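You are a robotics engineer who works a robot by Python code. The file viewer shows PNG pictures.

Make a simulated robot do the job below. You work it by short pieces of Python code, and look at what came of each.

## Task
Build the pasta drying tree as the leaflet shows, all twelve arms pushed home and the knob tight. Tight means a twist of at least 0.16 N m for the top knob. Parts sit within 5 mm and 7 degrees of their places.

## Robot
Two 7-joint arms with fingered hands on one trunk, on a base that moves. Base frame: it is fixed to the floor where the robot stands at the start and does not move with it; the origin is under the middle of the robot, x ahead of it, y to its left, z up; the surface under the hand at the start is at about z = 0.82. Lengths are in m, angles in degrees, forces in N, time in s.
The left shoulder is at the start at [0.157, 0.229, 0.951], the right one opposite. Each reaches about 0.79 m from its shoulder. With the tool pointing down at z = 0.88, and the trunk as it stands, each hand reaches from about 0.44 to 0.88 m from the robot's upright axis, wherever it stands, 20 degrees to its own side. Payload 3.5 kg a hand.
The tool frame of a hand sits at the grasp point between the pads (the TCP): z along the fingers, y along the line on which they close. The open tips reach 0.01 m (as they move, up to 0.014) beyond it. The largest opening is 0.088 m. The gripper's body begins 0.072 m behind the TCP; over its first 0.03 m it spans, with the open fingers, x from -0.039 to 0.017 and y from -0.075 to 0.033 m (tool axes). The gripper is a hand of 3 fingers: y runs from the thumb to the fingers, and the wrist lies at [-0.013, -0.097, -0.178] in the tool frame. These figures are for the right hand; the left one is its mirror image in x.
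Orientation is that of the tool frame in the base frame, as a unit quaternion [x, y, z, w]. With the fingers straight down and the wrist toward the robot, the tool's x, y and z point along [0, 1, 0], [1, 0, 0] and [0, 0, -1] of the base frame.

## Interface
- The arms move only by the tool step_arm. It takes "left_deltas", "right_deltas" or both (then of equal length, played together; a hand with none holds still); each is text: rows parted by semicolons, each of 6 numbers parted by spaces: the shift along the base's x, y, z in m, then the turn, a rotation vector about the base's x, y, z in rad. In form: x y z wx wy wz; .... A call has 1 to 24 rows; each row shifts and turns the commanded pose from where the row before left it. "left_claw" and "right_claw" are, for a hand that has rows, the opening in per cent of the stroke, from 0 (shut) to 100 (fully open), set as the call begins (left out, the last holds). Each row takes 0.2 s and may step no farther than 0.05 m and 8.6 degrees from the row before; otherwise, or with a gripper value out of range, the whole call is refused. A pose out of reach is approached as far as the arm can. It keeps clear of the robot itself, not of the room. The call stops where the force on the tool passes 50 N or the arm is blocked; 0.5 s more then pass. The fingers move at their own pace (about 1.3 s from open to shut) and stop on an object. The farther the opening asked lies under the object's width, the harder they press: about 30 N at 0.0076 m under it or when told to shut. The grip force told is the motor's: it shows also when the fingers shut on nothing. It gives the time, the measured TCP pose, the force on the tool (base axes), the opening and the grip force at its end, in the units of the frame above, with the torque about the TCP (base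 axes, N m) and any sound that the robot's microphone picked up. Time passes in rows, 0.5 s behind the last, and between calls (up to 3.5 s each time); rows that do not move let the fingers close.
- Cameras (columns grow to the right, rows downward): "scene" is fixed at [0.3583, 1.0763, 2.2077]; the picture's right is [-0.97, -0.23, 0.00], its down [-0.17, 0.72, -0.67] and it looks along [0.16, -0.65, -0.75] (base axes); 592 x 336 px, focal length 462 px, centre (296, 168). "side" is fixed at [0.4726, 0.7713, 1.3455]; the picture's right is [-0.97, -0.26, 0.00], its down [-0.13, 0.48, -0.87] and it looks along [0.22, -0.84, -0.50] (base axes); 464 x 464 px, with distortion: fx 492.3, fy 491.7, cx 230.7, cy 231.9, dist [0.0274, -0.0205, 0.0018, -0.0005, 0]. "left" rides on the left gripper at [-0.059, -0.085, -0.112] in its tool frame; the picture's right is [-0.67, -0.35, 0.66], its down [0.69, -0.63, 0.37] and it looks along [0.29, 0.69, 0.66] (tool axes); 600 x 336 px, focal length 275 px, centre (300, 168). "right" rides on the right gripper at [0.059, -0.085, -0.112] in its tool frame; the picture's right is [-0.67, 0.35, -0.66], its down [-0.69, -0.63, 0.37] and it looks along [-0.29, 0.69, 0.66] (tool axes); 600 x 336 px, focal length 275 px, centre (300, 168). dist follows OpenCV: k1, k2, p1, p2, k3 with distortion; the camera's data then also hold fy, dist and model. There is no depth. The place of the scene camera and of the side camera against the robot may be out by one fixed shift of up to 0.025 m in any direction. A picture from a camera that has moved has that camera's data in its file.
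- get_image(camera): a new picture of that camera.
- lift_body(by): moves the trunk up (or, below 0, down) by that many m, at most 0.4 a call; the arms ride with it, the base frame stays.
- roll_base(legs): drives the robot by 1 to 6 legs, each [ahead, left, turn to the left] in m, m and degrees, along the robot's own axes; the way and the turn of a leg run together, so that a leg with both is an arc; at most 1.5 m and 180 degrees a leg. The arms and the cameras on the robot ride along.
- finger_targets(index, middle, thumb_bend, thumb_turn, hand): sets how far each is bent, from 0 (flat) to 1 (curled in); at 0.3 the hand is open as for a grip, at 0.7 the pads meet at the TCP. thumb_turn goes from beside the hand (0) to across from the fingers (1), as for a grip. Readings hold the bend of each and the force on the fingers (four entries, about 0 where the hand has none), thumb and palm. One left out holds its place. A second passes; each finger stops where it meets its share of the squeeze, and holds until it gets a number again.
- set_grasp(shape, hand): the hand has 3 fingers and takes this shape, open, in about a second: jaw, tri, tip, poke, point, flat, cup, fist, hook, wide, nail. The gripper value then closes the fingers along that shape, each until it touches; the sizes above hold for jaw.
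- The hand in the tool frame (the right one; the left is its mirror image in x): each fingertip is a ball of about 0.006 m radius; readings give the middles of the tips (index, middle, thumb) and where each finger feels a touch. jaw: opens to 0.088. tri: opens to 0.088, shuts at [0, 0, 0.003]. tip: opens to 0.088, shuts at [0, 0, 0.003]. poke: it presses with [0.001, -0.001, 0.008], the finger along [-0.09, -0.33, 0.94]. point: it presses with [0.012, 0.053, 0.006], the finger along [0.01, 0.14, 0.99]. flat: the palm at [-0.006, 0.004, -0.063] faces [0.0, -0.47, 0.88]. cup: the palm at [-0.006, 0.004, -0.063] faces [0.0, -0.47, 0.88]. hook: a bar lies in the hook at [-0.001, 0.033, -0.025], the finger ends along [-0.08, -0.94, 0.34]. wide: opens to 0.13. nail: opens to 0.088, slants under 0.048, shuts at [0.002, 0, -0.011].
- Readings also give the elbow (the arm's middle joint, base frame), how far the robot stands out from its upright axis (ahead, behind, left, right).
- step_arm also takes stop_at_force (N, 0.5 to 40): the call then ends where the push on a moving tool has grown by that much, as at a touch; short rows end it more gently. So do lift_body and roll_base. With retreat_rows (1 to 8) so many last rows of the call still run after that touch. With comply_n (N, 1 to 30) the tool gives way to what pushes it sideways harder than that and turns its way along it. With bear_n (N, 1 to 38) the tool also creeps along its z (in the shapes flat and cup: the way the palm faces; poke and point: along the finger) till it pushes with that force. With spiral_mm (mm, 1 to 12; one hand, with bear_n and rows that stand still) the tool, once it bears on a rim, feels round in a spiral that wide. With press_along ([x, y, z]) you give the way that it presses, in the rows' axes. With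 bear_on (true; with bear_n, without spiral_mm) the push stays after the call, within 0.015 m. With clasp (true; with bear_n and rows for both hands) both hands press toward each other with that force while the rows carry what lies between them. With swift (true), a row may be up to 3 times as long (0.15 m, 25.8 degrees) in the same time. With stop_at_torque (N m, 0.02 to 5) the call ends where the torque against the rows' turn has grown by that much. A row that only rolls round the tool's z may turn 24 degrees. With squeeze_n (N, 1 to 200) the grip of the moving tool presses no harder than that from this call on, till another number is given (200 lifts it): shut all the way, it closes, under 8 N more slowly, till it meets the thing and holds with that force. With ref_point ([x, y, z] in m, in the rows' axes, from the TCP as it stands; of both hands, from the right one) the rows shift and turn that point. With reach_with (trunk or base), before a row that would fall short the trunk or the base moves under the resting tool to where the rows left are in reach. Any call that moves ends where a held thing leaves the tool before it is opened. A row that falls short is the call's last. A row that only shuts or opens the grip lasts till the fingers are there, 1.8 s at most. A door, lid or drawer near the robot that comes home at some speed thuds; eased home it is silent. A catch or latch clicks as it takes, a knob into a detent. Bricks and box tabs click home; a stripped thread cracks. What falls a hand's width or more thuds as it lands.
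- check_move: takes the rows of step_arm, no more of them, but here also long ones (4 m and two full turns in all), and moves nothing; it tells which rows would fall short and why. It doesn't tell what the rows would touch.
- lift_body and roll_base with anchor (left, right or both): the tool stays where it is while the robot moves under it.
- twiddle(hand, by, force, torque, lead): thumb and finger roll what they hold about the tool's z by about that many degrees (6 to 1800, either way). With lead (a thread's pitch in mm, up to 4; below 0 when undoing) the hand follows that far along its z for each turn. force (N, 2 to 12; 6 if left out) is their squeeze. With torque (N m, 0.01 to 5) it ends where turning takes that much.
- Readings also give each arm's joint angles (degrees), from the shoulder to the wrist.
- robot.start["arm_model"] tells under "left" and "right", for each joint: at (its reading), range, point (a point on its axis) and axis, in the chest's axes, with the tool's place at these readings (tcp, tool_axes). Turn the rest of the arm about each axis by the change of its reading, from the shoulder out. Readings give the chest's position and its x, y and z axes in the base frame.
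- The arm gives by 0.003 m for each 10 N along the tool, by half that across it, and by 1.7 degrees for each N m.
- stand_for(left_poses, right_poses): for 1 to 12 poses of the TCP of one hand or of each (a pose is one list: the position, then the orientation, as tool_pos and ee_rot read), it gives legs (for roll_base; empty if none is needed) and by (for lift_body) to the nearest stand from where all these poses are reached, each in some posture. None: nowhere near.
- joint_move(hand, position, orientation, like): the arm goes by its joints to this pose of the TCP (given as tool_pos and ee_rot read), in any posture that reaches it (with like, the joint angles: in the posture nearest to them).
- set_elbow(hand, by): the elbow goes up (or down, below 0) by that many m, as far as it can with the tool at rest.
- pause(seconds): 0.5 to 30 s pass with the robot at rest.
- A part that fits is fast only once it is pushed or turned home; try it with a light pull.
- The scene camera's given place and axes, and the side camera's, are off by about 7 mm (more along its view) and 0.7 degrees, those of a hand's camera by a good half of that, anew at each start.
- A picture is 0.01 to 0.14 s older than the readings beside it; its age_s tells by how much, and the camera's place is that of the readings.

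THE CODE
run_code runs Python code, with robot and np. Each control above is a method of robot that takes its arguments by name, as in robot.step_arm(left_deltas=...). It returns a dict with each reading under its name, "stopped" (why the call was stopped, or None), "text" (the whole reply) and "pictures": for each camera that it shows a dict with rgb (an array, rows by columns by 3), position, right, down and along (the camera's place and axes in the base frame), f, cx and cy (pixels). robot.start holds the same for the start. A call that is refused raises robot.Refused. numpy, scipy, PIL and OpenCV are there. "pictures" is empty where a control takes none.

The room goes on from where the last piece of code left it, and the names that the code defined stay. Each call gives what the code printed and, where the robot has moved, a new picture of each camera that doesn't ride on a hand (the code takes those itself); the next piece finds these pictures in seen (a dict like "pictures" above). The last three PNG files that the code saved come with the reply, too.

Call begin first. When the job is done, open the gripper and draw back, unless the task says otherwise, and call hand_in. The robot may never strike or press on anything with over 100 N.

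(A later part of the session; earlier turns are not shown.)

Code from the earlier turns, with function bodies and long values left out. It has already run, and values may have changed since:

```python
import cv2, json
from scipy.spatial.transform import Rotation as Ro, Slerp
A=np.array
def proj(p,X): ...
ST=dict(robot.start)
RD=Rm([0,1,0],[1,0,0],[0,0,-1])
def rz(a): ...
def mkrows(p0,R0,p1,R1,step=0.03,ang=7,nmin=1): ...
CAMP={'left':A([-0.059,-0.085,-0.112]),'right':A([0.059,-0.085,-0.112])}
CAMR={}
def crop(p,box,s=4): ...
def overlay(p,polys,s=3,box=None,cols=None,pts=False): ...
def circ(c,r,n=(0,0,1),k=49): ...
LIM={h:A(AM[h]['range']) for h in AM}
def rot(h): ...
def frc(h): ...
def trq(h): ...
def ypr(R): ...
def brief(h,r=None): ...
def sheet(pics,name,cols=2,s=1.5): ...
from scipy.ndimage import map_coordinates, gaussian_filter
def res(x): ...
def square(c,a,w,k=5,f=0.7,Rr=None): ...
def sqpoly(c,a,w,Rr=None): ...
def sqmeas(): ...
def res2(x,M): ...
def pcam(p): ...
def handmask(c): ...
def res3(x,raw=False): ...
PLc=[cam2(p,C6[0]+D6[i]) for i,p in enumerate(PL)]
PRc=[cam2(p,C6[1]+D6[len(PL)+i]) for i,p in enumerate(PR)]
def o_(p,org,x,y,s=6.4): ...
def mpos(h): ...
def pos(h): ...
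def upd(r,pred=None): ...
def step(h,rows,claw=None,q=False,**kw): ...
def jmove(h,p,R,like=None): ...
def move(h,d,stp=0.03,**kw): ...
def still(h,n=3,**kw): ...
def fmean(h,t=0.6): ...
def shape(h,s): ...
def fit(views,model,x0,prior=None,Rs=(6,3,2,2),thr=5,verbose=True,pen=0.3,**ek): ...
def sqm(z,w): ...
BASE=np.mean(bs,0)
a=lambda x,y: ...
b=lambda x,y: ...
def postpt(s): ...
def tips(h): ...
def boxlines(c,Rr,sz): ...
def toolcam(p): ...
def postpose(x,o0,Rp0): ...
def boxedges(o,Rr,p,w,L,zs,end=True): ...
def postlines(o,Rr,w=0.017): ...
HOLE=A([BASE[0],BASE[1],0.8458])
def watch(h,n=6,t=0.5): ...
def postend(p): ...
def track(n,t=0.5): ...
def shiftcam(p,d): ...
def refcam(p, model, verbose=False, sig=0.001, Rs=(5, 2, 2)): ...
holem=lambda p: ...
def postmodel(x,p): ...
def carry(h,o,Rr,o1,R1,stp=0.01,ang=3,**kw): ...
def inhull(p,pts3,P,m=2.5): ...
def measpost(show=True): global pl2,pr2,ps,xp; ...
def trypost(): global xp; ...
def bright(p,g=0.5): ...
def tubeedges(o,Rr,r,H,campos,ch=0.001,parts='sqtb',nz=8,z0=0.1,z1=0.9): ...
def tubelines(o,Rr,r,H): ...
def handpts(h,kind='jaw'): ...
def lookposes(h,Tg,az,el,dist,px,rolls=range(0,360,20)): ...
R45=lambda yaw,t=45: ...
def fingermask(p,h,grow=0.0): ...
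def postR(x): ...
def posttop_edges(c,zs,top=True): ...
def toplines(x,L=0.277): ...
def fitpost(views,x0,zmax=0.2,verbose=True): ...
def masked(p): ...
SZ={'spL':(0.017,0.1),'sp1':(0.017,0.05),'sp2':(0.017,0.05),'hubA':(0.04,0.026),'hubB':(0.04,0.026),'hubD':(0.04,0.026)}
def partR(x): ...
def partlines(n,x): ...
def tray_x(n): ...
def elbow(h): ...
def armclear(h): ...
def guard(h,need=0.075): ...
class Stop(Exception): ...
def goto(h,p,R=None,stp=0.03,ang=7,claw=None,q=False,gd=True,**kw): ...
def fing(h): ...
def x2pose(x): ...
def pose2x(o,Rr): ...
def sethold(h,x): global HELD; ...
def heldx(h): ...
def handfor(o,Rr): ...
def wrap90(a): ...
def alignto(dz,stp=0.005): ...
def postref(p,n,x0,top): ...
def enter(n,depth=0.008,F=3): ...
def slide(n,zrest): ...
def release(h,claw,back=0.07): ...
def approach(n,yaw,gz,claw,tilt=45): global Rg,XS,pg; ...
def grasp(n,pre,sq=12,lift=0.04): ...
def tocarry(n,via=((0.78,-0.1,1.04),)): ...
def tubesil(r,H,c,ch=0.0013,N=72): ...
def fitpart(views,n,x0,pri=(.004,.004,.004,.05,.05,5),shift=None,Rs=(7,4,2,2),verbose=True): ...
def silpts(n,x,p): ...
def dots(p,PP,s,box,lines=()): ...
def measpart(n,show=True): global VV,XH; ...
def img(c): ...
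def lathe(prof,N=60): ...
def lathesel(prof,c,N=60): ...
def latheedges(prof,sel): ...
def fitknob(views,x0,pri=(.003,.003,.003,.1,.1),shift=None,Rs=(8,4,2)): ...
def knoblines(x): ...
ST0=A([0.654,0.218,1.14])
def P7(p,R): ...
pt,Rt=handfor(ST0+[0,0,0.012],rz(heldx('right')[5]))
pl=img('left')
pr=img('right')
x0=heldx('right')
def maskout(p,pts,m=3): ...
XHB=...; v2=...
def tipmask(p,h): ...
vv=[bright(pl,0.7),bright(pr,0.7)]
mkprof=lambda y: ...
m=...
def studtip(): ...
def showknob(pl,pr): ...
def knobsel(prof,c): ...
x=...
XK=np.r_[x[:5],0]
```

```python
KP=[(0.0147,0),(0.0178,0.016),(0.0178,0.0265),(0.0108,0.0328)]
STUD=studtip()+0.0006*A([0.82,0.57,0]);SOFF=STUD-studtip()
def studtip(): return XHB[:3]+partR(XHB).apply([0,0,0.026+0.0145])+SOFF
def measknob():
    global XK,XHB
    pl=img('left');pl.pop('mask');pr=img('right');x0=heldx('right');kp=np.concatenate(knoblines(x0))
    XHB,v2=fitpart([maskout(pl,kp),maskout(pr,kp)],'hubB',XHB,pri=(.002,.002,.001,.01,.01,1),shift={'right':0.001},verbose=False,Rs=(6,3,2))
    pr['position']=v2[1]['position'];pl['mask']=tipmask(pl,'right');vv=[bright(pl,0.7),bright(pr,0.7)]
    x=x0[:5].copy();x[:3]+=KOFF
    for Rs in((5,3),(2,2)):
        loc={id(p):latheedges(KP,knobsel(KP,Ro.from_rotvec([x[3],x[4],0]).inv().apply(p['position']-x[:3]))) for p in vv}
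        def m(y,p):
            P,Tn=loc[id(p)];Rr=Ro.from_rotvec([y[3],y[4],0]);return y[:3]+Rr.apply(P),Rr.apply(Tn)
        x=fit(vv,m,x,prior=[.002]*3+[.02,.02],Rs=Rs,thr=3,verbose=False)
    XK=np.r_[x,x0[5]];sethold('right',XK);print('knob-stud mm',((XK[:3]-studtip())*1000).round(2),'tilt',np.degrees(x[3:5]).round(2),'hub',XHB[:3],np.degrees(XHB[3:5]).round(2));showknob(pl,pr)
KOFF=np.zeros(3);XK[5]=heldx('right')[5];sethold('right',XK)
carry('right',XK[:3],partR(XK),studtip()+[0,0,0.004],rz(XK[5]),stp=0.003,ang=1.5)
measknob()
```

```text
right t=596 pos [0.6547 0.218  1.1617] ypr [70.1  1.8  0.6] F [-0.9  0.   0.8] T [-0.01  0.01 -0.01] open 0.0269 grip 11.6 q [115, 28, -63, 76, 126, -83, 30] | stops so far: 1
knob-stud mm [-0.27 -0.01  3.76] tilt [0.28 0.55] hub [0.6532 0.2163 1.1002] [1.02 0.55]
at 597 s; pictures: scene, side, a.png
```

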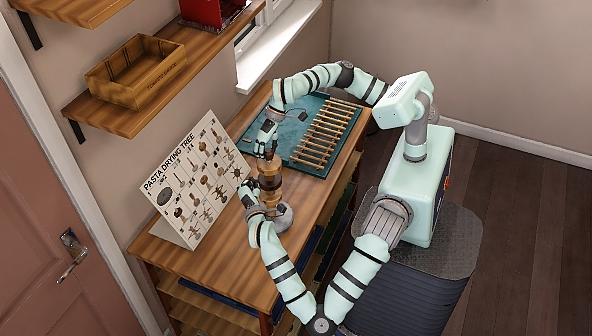

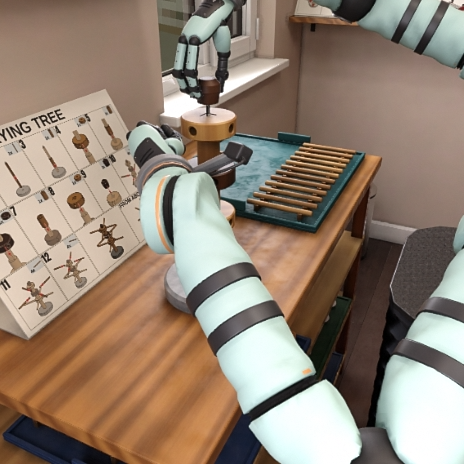

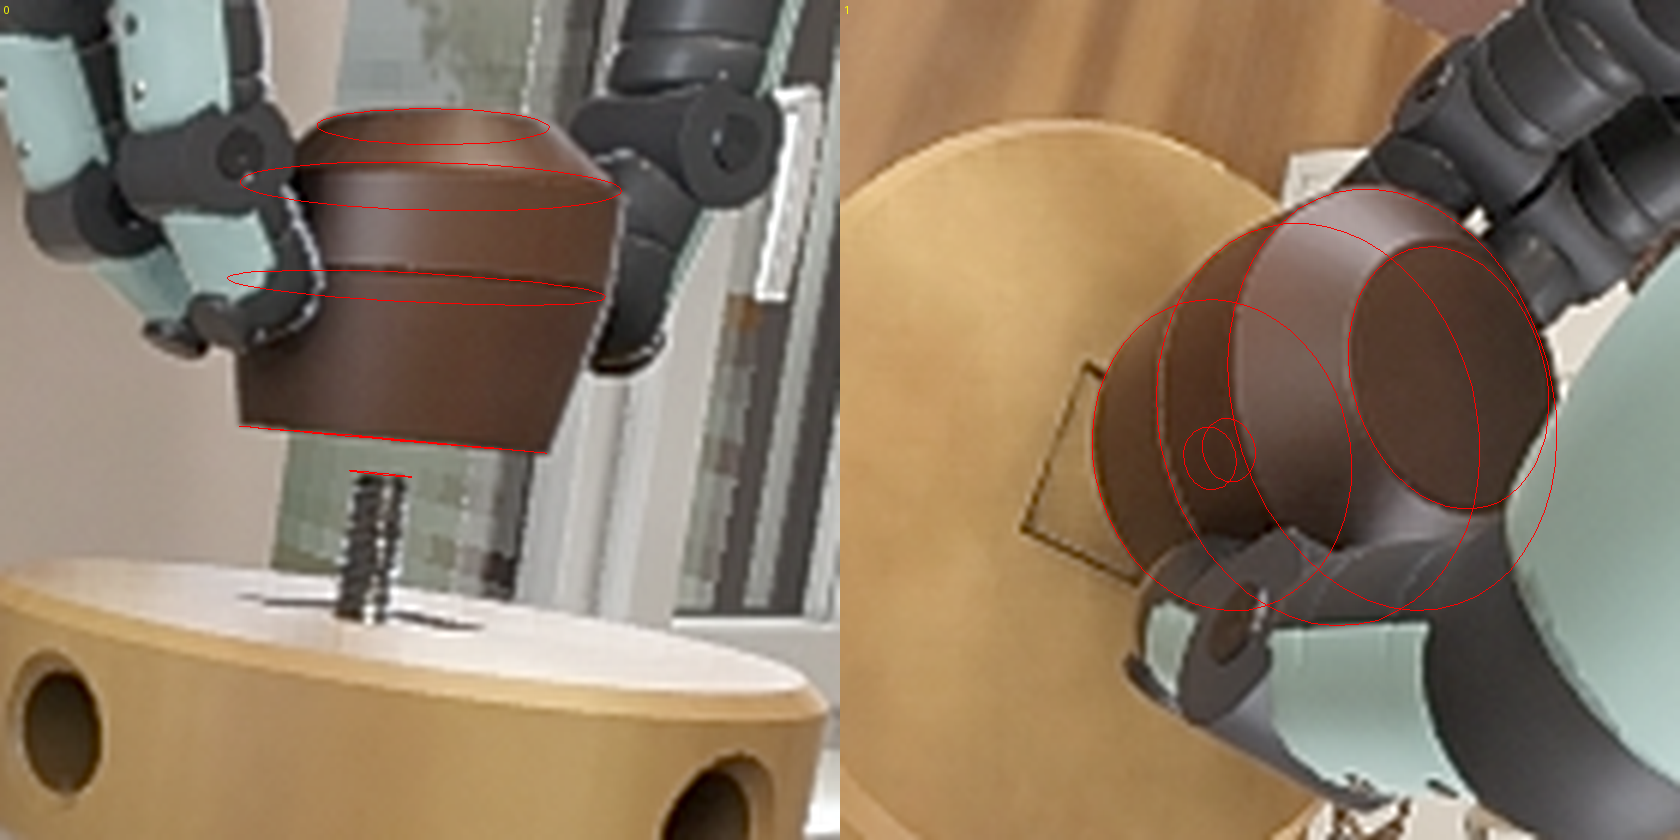

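```python
r=step('right',[[0.0003,0,-0.001,0,0,0]]+[[0,0,-0.0008,0,0,0]]*22,stop_at_force=3)
print(fmean('right'));measknob();fing('right')
```

```text
right t=601 pos [0.6536 0.2173 1.1479] ypr [70.1  1.8  0.6] F [0.3 0.6 1.5] T [ 0.03 -0.    0.03] open 0.0268 grip 12.0 q [113, 28, -64, 78, 124, -81, 31] STOPPED: stopped in row 20 (right hand): the force on the tool changed by as much as was asked; the commanded pose now lies on the row's line, as far along as the tool got | stops so far: 1
[0.178  0.1354 2.    ]
knob-stud mm [ -0.62   0.25 -10.24] tilt [-0.22 -0.49] hub [0.6536 0.2154 1.1001] [1.33 0.79]
  tips [[0.0054, 0.0196, 0.0035], [-0.0098, 0.0181, 0.0035], [0.0004, -0.022, 0.0026]] F [7.1, 5.0, 11.2, 0.0] touch [[0.0053, 0.0178, 0.0031], [-0.0071, 0.0157, 0.0034], [0.0, -0.0183, 0.0032]]
at 602 s; pictures: scene, side, a.png
```

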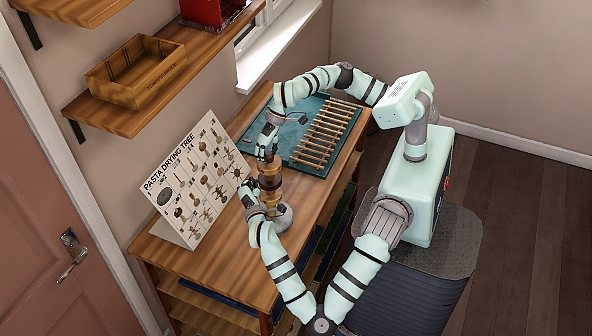

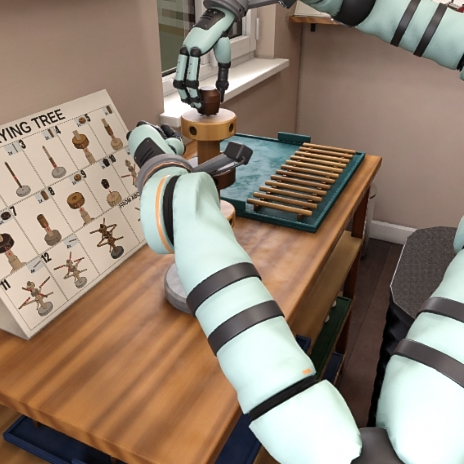

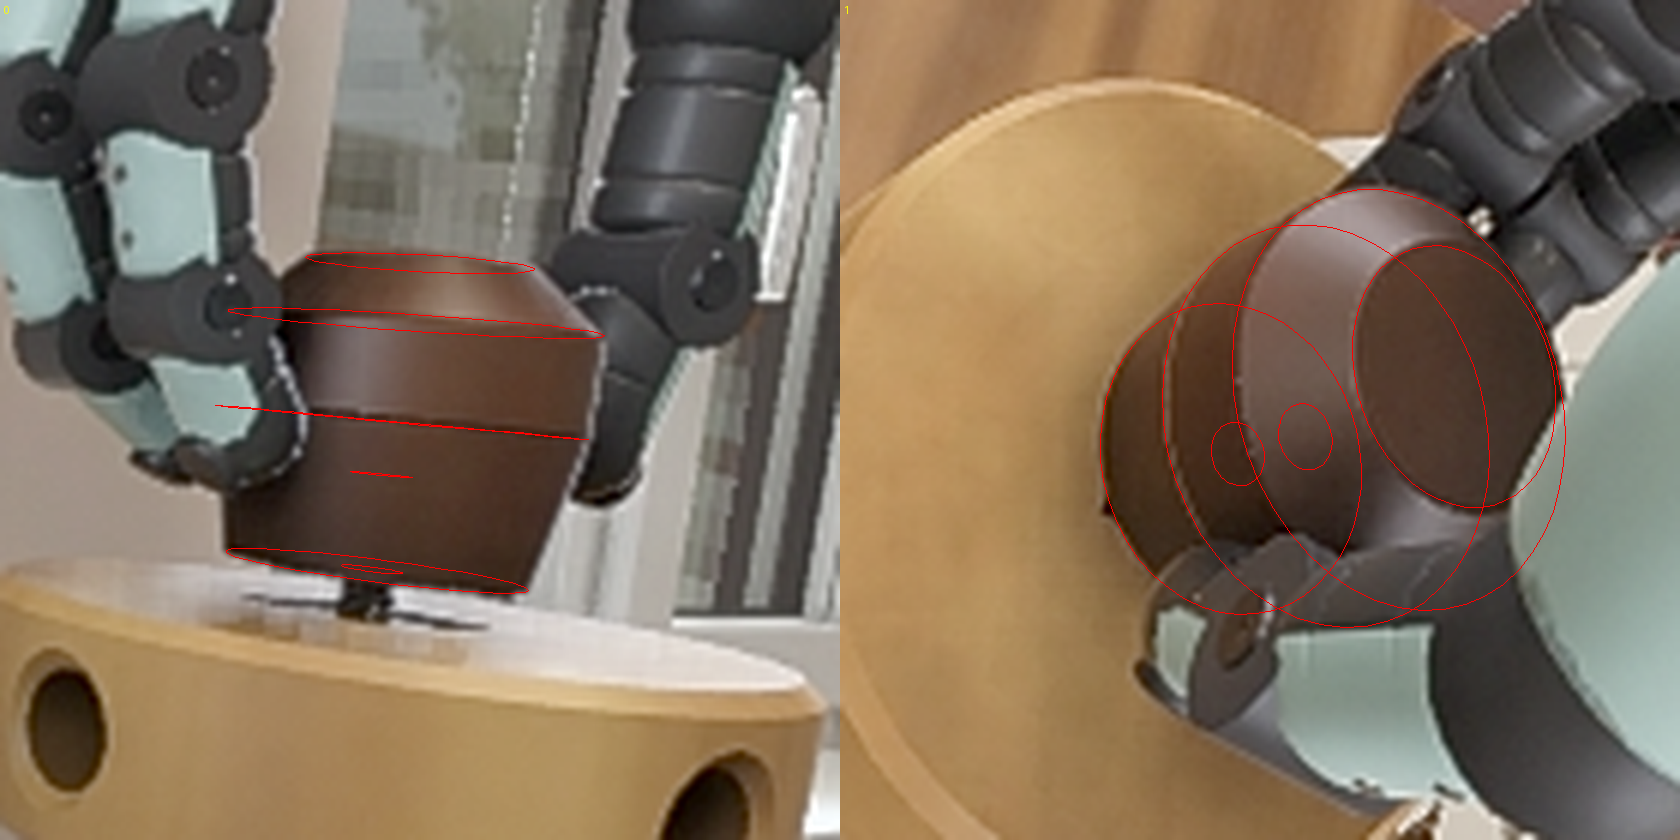

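```python
def turnrows(h,c,ang,n=None,dz=0):
    n=n or int(np.ceil(abs(ang)/7));p=pos(h);rows=[]
    for i in range(n):
        p1=A(c)+rz(ang/n).apply(p-A(c));p1[2]+=dz/n;rows.append(np.r_[p1-p,0,0,np.radians(ang/n)]);p=p1
    return rows
def knobaxis(h='right'): return heldx(h)[:3]
def gapview():
    pl=img('left');return crop(bright(pl,0.7),(390,110,490,200),6)
g0=gapview()
r=step('right',turnrows('right',knobaxis(),-75),bear_n=3,press_along=[0,0,-1],stop_at_torque=0.15)
fing('right');g1=gapview();sheet([g0,g1],'a.png',2,1)
```

```text
right t=604 pos [0.6567 0.2156 1.1472] ypr [-4.8  1.8  0.2] F [-0.6  0.6  1.7] T [ 0.03 -0.05  0.02] open 0.0277 grip 11.8 q [139, 21, -93, 77, 126, -93, 117] | stops so far: 1
  tips [[0.0054, 0.0196, 0.0035], [-0.0098, 0.0181, 0.0035], [0.0008, -0.0218, 0.0019]] F [7.7, 4.6, 11.9, 0.1] touch [[0.0045, 0.017, 0.0028], [-0.0073, 0.0152, 0.0032], [0.001, -0.0179, 0.0028]]
at 604 s; pictures: scene, side, a.png
```

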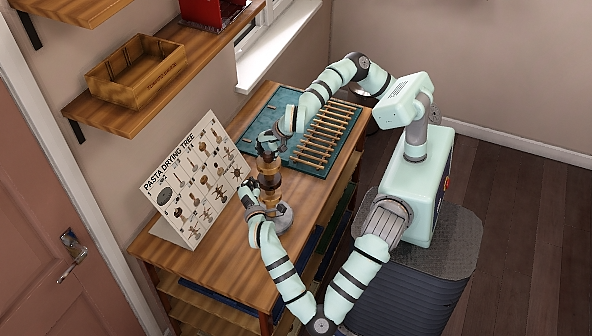

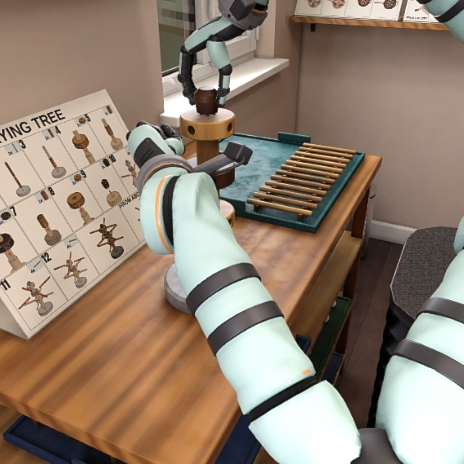

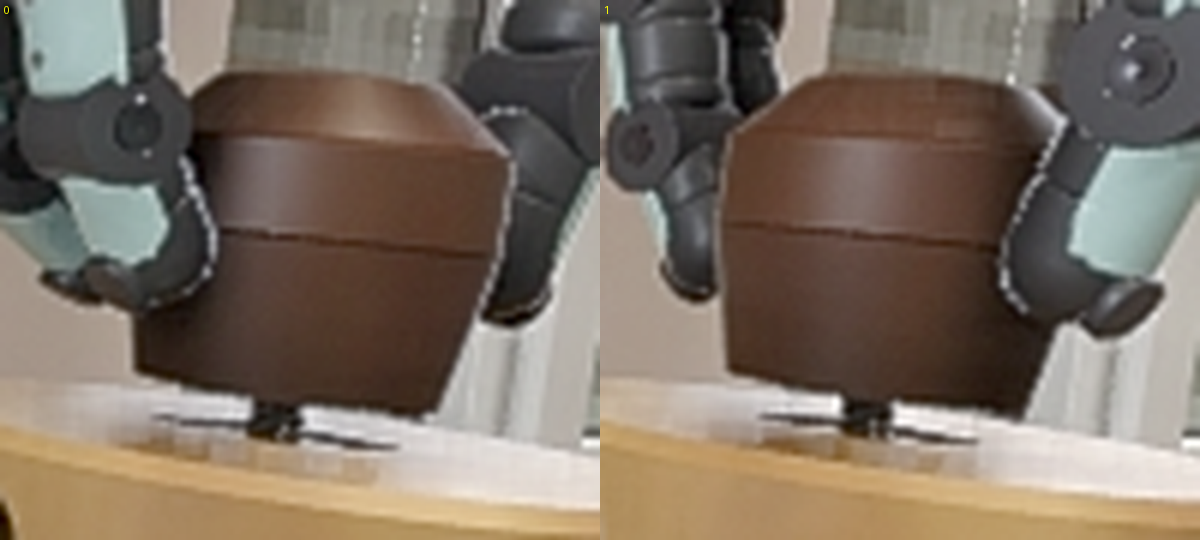

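```python
AX=knobaxis();print(AX);ZG=pos('right')[2]
def gapmeas(pl=None):
    pl=pl or img('left');pl.pop('mask',None)
    # vertical profile through the knob's mid ring and the hub's top edge
    g=cv2.cvtColor(pl['rgb'],cv2.COLOR_RGB2GRAY).astype(float)
    col=g[105:150,436:446].mean(1);d=np.gradient(gaussian_filter(col,0.7));k=np.argmin(d[:25]);a,b,c=d[k-1:k+2];top=105+k+0.5*(a-c)/(a-2*b+c)
    return round(top,2)
def stroke(y0=90,y1=-10,tq=0.1,F=3,sq=12):
    global ZG
    still('right',2,claw=56,q=True)
    R1=rz(y0)*RD;p1=np.r_[AX[:2],ZG]+R1.apply([0.0005,0.001,0])
    rows=mkrows(pos('right'),rot('right'),p1,R1,0.01,8.4);r=step('right',rows,q=True)
    if r['stopped'] or 'short' in r['text']: brief('right',r);raise Stop('return')
    still('right',1,claw=0,squeeze_n=6,q=True);still('right',2,claw=0,squeeze_n=sq,q=True)
    r=step('right',turnrows('right',AX,y1-y0,n=14),bear_n=F,press_along=[0,0,-1],stop_at_torque=tq,q=True)
    ZG=0.6*ZG+0.4*pos('right')[2]
    print('z %.4f'%pos('right')[2],'yaw',ypr(rot('right'))[0],'F',frc('right').round(1),'T',trq('right').round(2),'knob top px',gapmeas(),r['stopped'] or '',[l for l in r['text'].split('\n') if 'sound' in l])
    return r
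print(gapmeas())
G_=[gapview()]
for i in range(4):
    r=stroke();
    if r['stopped']: break
G_.append(gapview());sheet(G_,'a.png',2,1)
```

```text
[0.6546 0.2145 1.1297]
121.58
z 1.1457 yaw -10.1 F [0.3 1.  2.3] T [-0.02 -0.01  0.05] knob top px 122.4  []
z 1.1445 yaw -9.7 F [-0.4  1.7  1.9] T [ 0.01 -0.02  0.  ] knob top px 123.08  []
z 1.1442 yaw -9.9 F [0.3 1.4 3.2] T [ 0.01 -0.02 -0.01] knob top px 123.55  []
z 1.1405 yaw -10.5 F [-0.2 -0.2  1.9] T [0.01 0.01 0.  ] knob top px 123.93  []
at 643 s; pictures: scene, side, a.png
```

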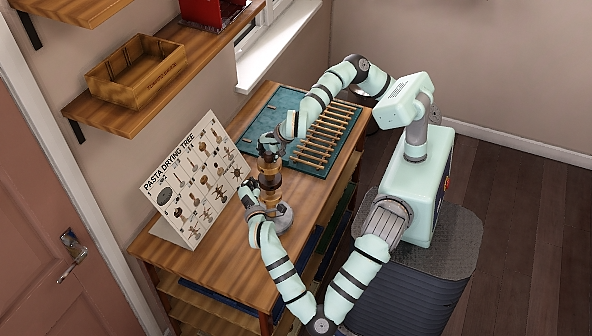

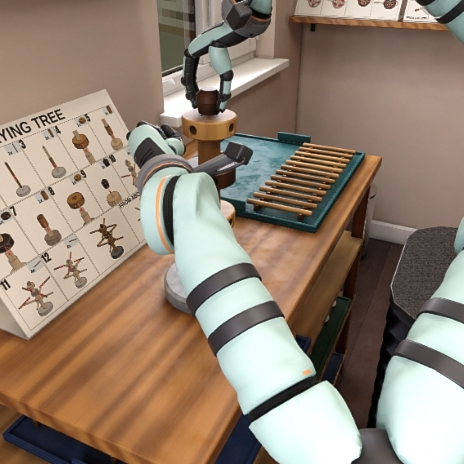

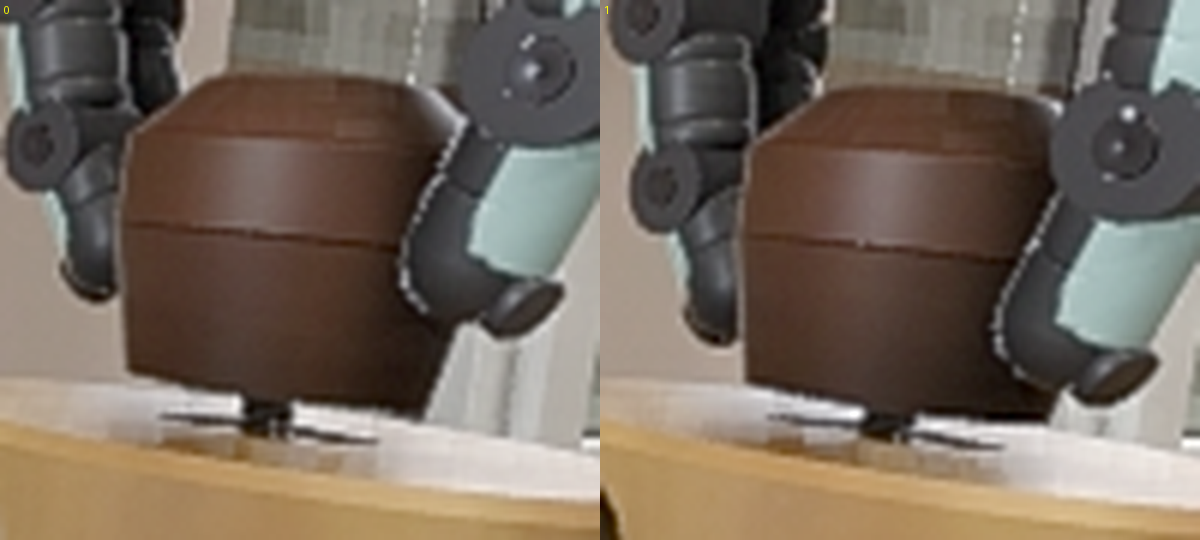

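```python
for i in range(9):
    ZG=1.1475-(gapmeas()-121.58)*0.00065
    r=stroke(F=2)
    if r['stopped']: break
G_.append(gapview());sheet(G_[-2:],'a.png',2,1)
```

```text
z 1.1440 yaw -9.9 F [-0.5  0.4  2.3] T [0.   0.   0.03] knob top px 124.34  []
z 1.1439 yaw -9.8 F [-0.1 -0.   2.6] T [ 0.04 -0.    0.04] knob top px 124.92  []
z 1.1440 yaw -9.9 F [ 1.1 -0.6  2.4] T [0.02 0.   0.05] knob top px 125.29  []
z 1.1440 yaw -9.8 F [-0.4  0.1  2.2] T [0.01 0.01 0.03] knob top px 125.84  []
z 1.1420 yaw -10.0 F [-0.9 -0.4  1.9] T [ 0.02 -0.02  0.01] knob top px 126.32  []
z 1.1434 yaw -10.1 F [ 0.8 -1.1  1.5] T [-0.02 -0.    0.02] knob top px 126.73  []
z 1.1405 yaw -10.1 F [ 0.1 -0.2  0.3] T [0.02 0.   0.02] knob top px 127.21  []
z 1.1420 yaw -10.1 F [0.  0.3 1. ] T [ 0.05 -0.    0.05] knob top px 127.74  []
z 1.1414 yaw -10.2 F [0.4 0.1 1.7] T [-0.01 -0.04  0.02] knob top px 128.08  []
at 730 s; pictures: scene, side, a.png
```

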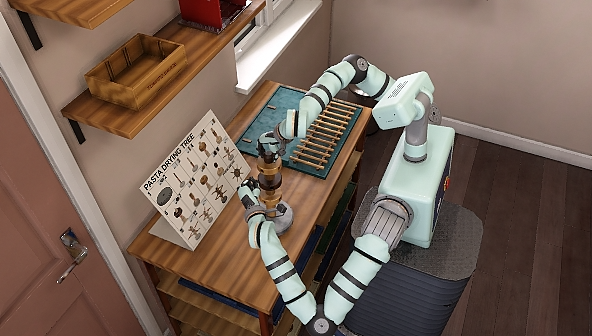

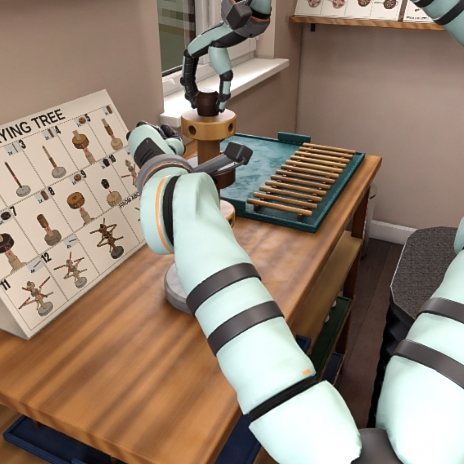

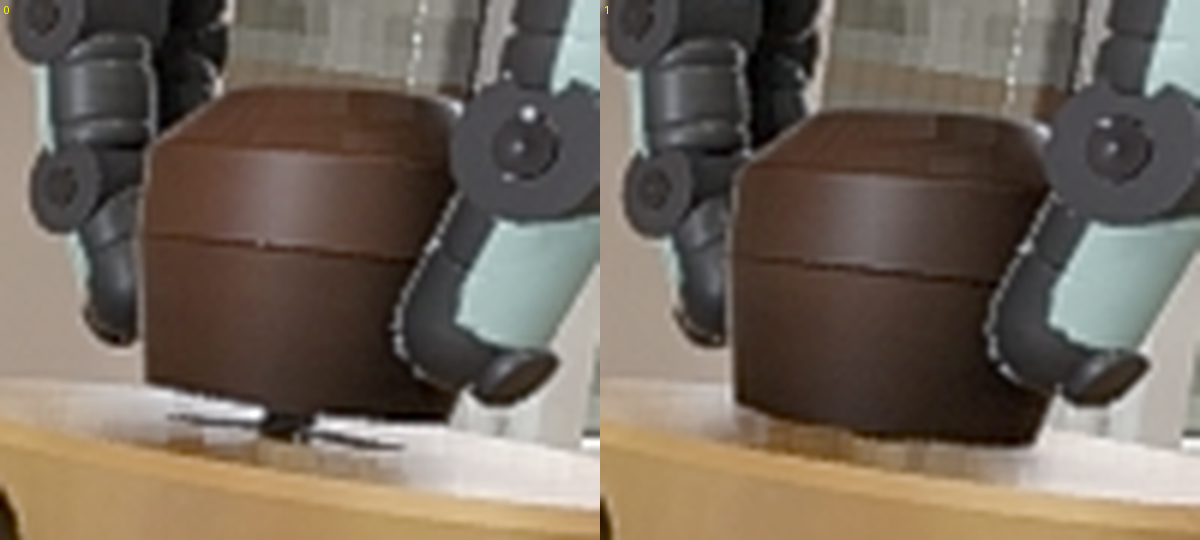

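```python
def stroke(y0=90,y1=-10,tq=0.1,F=2,sq=16,n=24):
    still('right',2,claw=56,q=True)
    R1=rz(y0)*RD;p1=np.r_[AX[:2],ZG]+R1.apply([0.0005,0.001,0])
    rows=mkrows(pos('right'),rot('right'),p1,R1,0.01,8.4);r=step('right',rows,q=True)
    if r['stopped'] or 'short' in r['text']: brief('right',r);raise Stop('return')
    still('right',1,claw=0,squeeze_n=6,q=True);still('right',2,claw=0,squeeze_n=sq,q=True)
    r=step('right',turnrows('right',AX,y1-y0,n=n),stop_at_torque=tq,q=True)
    upd(robot.pause(seconds=0.6))
    print('z %.4f'%pos('right')[2],'yaw',ypr(rot('right'))[0],'F',frc('right').round(1),'T',trq('right').round(2),'knob top px',gapmeas(),r['stopped'] or '',[l for l in r['text'].split('\n') if 'sound' in l])
    return r
ZG=1.1445
for i in range(4):
    r=stroke()
    if r['stopped']: break
G_.append(gapview());sheet(G_[-2:],'a.png',2,1);fing('right')
```

```text
right t=741 pos [0.6553 0.2148 1.1436] ypr [ 8.3 -0.1  0.1] F [ 0.1  0.3 -0.1] T [-0.   -0.03  0.1 ] open 0.0266 grip 15.9 q [132, 25, -84, 84, 115, -92, 109] STOPPED: stopped in row 21 (right hand): the torque grew by the amount asked; the commanded pose is now the measured one | stops so far: 1
z 1.1436 yaw 8.3 F [-0.6  1.2  0.1] T [ 0.02 -0.01  0.1 ] knob top px 126.89 stopped in row 21 (right hand): the torque grew by the amount asked; the commanded pose is now the measured one []
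  tips [[0.0062, 0.0194, 0.0046], [-0.0086, 0.0186, 0.003], [-0.0006, -0.022, 0.0018]] F [12.5, 4.1, 16.1, 0.0] touch [[0.005, 0.0161, 0.002], [-0.0071, 0.0161, 0.0021], [0.0005, -0.018, 0.0022]]
at 742 s; pictures: scene, side, a.png
```

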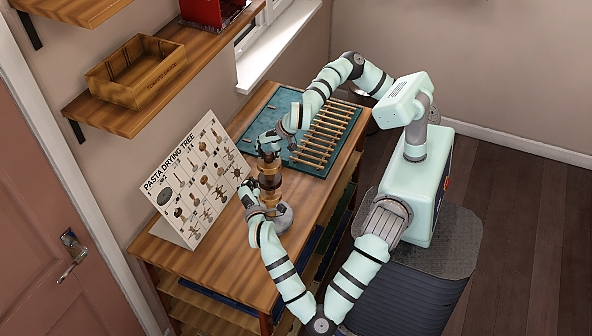

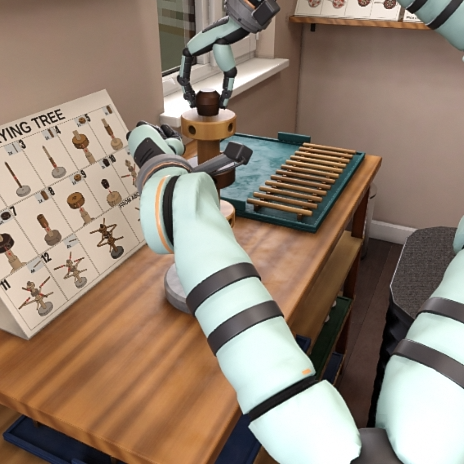

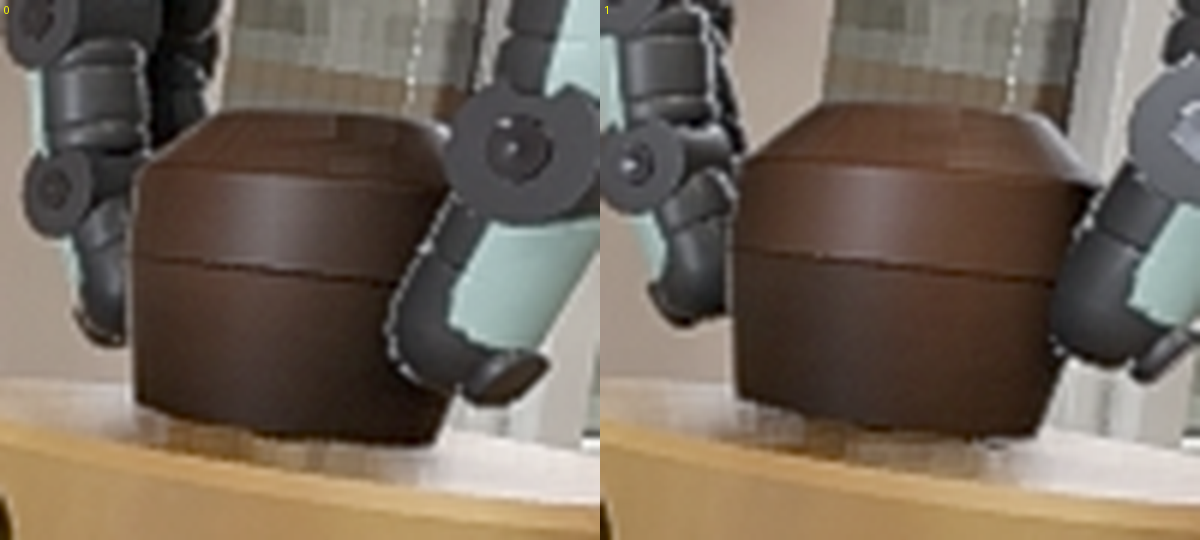

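```python
def tmean(h,n=6):
    T_=[];F_=[]
    for i in range(n):
        upd(robot.pause(seconds=0.5));T_.append(trq(h));F_.append(frc(h))
    return np.mean(T_,0),np.mean(F_,0)
move('right',(0,0,-0.0012),q=True);print(tmean('right'),gapmeas())
S_a=img('side')
for i in range(7):
    r=step('right',turnrows('right',AX,-3,n=2),q=True,stop_at_torque=0.15)
    T_,F_=tmean('right',4);print(ypr(rot('right'))[0],T_.round(3),F_.round(1),gapmeas(),[l for l in r['text'].split('\n') if 'sound' in l])
    if T_[2]>0.225: break
fing('right')
```

```text
(array([-0.003 , -0.0023,  0.1133]), array([0.0555, 0.6041, 1.    ])) 127.47
5.3 [ 0.008 -0.016  0.118] [0.3 0.8 0.2] 127.53 []
2.3 [-0.008 -0.024  0.165] [0.3 0.7 0.1] 127.62 []
-0.5 [ 0.013 -0.003  0.155] [-0.3  0.3 -0.2] 127.38 []
-3.8 [-0.001 -0.046  0.188] [0.5 1.1 0. ] 127.28 []
-6.5 [ 0.007 -0.022  0.192] [-0.   0.9 -0.4] 127.25 []
-9.5 [-0.006 -0.062  0.215] [ 0.1  0.3 -0. ] 127.31 []
-12.5 [-0.003 -0.079  0.215] [0.6 0.5 0.5] 127.58 []
  tips [[0.0057, 0.0182, 0.0027], [-0.0095, 0.0201, 0.0024], [0.0, -0.0213, 0.0027]] F [12.6, 4.9, 14.7, 0.0] touch [[0.0036, 0.0162, 0.0033], [-0.0071, 0.0158, 0.0015], [-0.0001, -0.018, 0.0025]]
at 765 s; pictures: scene, side
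```

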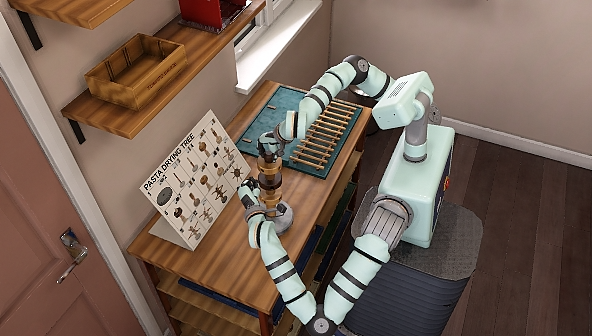

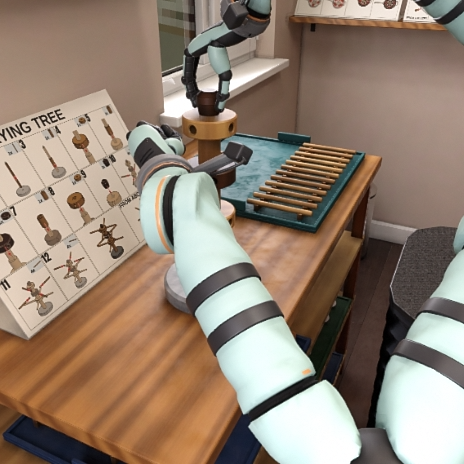

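```python
import inspect
print(pos('right'),ypr(rot('right')),pos('left'),ypr(rot('left')))
print(ST.keys())
```

```text
[0.6556 0.2153 1.1425] [-12.5  -0.3   0.4] [0.6681 0.2999 1.1017] [  0.2 -31.2 -64.6]
dict_keys(['stopped', 'text', 'clock', 'left_tool_pos', 'left_ee_rot', 'left_wrist_force', 'left_wrist_torque', 'left_opening', 'left_grasp_force', 'left_shape', 'left_bend', 'left_finger forces', 'left_fingertips', 'left_joint angles', 'left_elbow', 'right_tool_pos', 'right_ee_rot', 'right_wrist_force', 'right_wrist_torque', 'right_opening', 'right_grasp_force', 'right_shape', 'right_bend', 'right_finger forces', 'right_fingertips', 'right_joint angles', 'right_elbow', 'trunk travel left (down, up)', 'robot x, y, heading', 'stands out', 'chest position', 'chest axes', 'pictures', 'arm_model', "left joints allow a turn about the tool's z of", "right joints allow a turn about the tool's z of", 'left_mean force', 'right_mean force', 'left_touch', 'stopped in row 10 (left hand)', 'right_touch', 'stopped in row 7 (right hand)', 'stopped in row 14 (right hand)', 'stopped in row 8 (right hand)', 'the right forearm leant on something, up to 35 N', 'stops so far', 'stopped in row 3 (right hand)', 'the right forearm leant on something, up to 17 N', 'stopped in row 9 (right hand)', 'right hand out of reach, approached as far as the arm can', 'stopped in row 6 (right hand)', 'stopped in row 20 (right hand)', 'stopped in row 21 (right hand)'])
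at 765 s; pictures: none, as the robot has not moved
```

```python
print(RD.as_matrix(),XHB,BASE,HOLE,CAMP,CAMR)
```

```text
[[ 0.  1.  0.]
 [ 1.  0.  0.]
 [ 0.  0. -1.]] [ 0.6536  0.2154  1.1001  0.0233  0.0137 -6.6547] [ 0.6572  0.2173 -6.6975] [0.6572 0.2173 0.8458] {'left': array([-0.0589, -0.085 , -0.1155]), 'right': array([ 0.0559, -0.0788, -0.1102])} {'left': array([[-0.6667,  0.6877,  0.2872],
       [-0.3542, -0.6315,  0.6898],
       [ 0.6557,  0.3581,  0.6646]]), 'right': array([[-0.6671, -0.6883, -0.2851],
       [ 0.3503, -0.6275,  0.6953],
       [-0.6575,  0.364 ,  0.6597]])}
at 765 s; pictures: none, as the robot has not moved
```

```python
T1,F1=tmean('right',3);print(T1,F1);fing('right')
still('right',3,claw=56)
T0,F0=tmean('right',4);print(T0,F0)
goto('right',pos('right')+[0,0,0.07],stp=0.012,stop_at_force=5)
pl=img('left');pr=img('right');sheet([pl,pr],'a.png',2,1.5)
```

```text
[ 0.001  -0.0948  0.2067] [ 0.2383  0.8931 -0.1333]
  tips [[0.0057, 0.0182, 0.0027], [-0.0089, 0.0197, 0.0033], [0.0, -0.0208, 0.0024]] F [12.1, 5.1, 14.7, 0.0] touch [[0.0039, 0.0162, 0.0029], [-0.0071, 0.016, 0.0023], [0.0013, -0.0179, 0.0022]]
right t=768 pos [0.6556 0.2155 1.1424] ypr [-13.   -0.4   0.3] F [-0.   0.1  0. ] T [-0.01  0.03 -0.01] open 0.0523 grip 0.1 q [139, 18, -93, 76, 127, -100, 128] | stops so far: 1
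[ 0.008   0.0117 -0.0025] [ 0.1553 -0.1487  0.375 ]
right t=774 pos [0.6564 0.2154 1.212 ] ypr [-13.   -0.2   0.1] F [ 0.4 -0.4 -0.5] T [ 0.02  0.01 -0.01] open 0.0523 grip 0.1 q [144, 18, -90, 66, 135, -108, 122] | stops so far: 1
   elbow [ 0.46  -0.048  1.367] clear 0.330
at 774 s; pictures: scene, side, a.png
```

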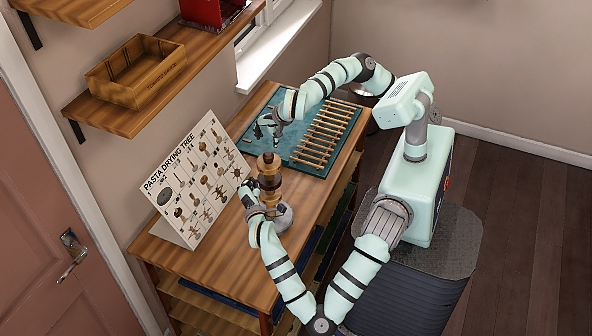

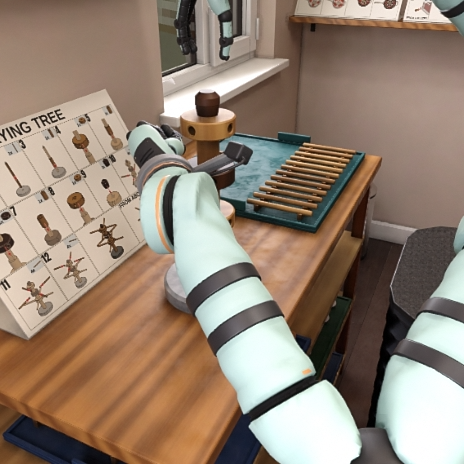

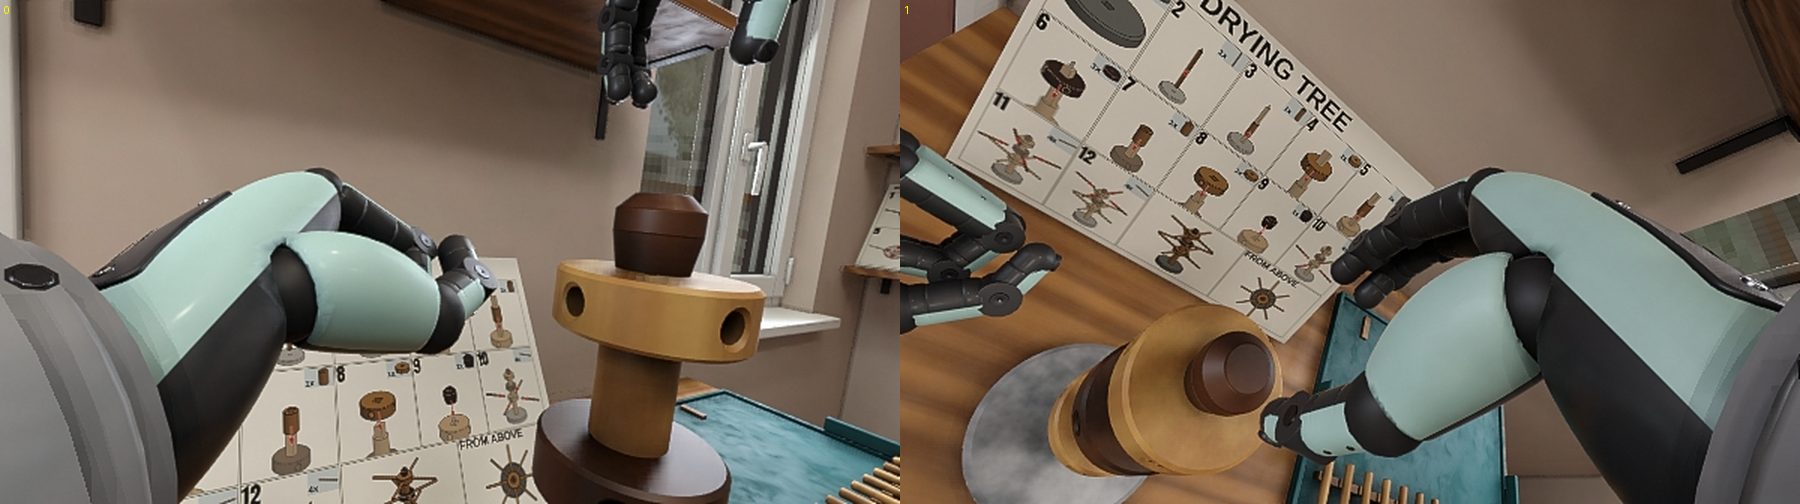

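```python
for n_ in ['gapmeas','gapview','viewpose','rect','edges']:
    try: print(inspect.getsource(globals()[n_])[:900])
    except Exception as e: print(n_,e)
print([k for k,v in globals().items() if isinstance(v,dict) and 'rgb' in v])
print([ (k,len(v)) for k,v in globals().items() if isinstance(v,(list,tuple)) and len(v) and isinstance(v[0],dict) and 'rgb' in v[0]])
print(SZ, LIM)
import os;print(os.listdir('.'))
a1=crop(pr,(20,0,340,230),4);a1.save('a.png')
sheet(list(PRc)[:4] if isinstance(PRc,(list,tuple)) else [PRc,PLc],'b.png',2,1.5)
```

```text
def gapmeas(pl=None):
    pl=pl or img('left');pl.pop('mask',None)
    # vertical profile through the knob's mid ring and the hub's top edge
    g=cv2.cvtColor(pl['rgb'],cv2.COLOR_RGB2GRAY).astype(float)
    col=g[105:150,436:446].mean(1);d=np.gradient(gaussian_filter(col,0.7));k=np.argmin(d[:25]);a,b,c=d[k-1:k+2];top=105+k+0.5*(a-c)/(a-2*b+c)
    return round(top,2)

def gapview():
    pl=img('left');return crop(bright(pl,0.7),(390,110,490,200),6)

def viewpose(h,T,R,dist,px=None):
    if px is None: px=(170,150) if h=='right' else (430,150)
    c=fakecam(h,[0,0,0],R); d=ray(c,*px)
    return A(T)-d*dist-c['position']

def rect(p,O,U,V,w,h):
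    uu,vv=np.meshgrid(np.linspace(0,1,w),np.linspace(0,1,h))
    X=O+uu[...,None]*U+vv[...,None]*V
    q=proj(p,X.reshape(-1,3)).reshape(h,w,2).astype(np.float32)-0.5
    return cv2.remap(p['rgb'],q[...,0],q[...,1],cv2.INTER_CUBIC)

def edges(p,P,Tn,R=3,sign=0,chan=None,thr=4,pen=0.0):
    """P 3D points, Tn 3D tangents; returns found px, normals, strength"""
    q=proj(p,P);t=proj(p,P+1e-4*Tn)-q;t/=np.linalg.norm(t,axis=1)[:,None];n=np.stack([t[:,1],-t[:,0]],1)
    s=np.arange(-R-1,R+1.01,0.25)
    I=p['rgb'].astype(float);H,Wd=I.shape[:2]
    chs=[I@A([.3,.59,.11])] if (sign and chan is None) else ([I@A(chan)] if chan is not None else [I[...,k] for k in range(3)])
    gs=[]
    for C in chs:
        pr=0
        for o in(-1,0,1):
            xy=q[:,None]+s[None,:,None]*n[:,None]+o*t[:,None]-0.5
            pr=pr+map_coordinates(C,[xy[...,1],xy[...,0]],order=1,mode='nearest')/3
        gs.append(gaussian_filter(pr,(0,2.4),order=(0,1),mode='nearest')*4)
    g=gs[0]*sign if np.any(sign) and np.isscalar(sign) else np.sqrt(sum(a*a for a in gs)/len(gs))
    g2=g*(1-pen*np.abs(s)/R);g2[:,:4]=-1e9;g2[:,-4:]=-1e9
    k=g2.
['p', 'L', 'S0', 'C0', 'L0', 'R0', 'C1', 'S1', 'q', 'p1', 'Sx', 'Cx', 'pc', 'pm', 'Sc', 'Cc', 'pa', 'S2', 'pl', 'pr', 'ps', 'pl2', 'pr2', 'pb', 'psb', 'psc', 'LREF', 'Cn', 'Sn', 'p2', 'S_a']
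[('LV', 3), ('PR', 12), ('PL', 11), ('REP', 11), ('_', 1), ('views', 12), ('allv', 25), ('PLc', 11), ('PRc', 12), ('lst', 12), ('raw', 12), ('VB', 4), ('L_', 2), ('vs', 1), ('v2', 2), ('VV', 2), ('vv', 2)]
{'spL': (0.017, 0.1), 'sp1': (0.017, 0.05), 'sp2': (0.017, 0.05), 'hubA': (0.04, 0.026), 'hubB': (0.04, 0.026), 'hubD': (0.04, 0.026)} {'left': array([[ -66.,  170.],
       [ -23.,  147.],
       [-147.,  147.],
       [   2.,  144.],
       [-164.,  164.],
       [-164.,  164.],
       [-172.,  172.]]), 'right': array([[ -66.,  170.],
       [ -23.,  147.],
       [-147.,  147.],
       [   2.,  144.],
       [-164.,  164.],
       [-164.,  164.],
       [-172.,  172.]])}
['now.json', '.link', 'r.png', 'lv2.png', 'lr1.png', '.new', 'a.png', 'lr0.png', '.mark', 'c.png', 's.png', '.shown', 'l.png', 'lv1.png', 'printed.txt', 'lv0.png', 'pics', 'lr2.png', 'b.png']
at 774 s; pictures: a.png, b.png
```

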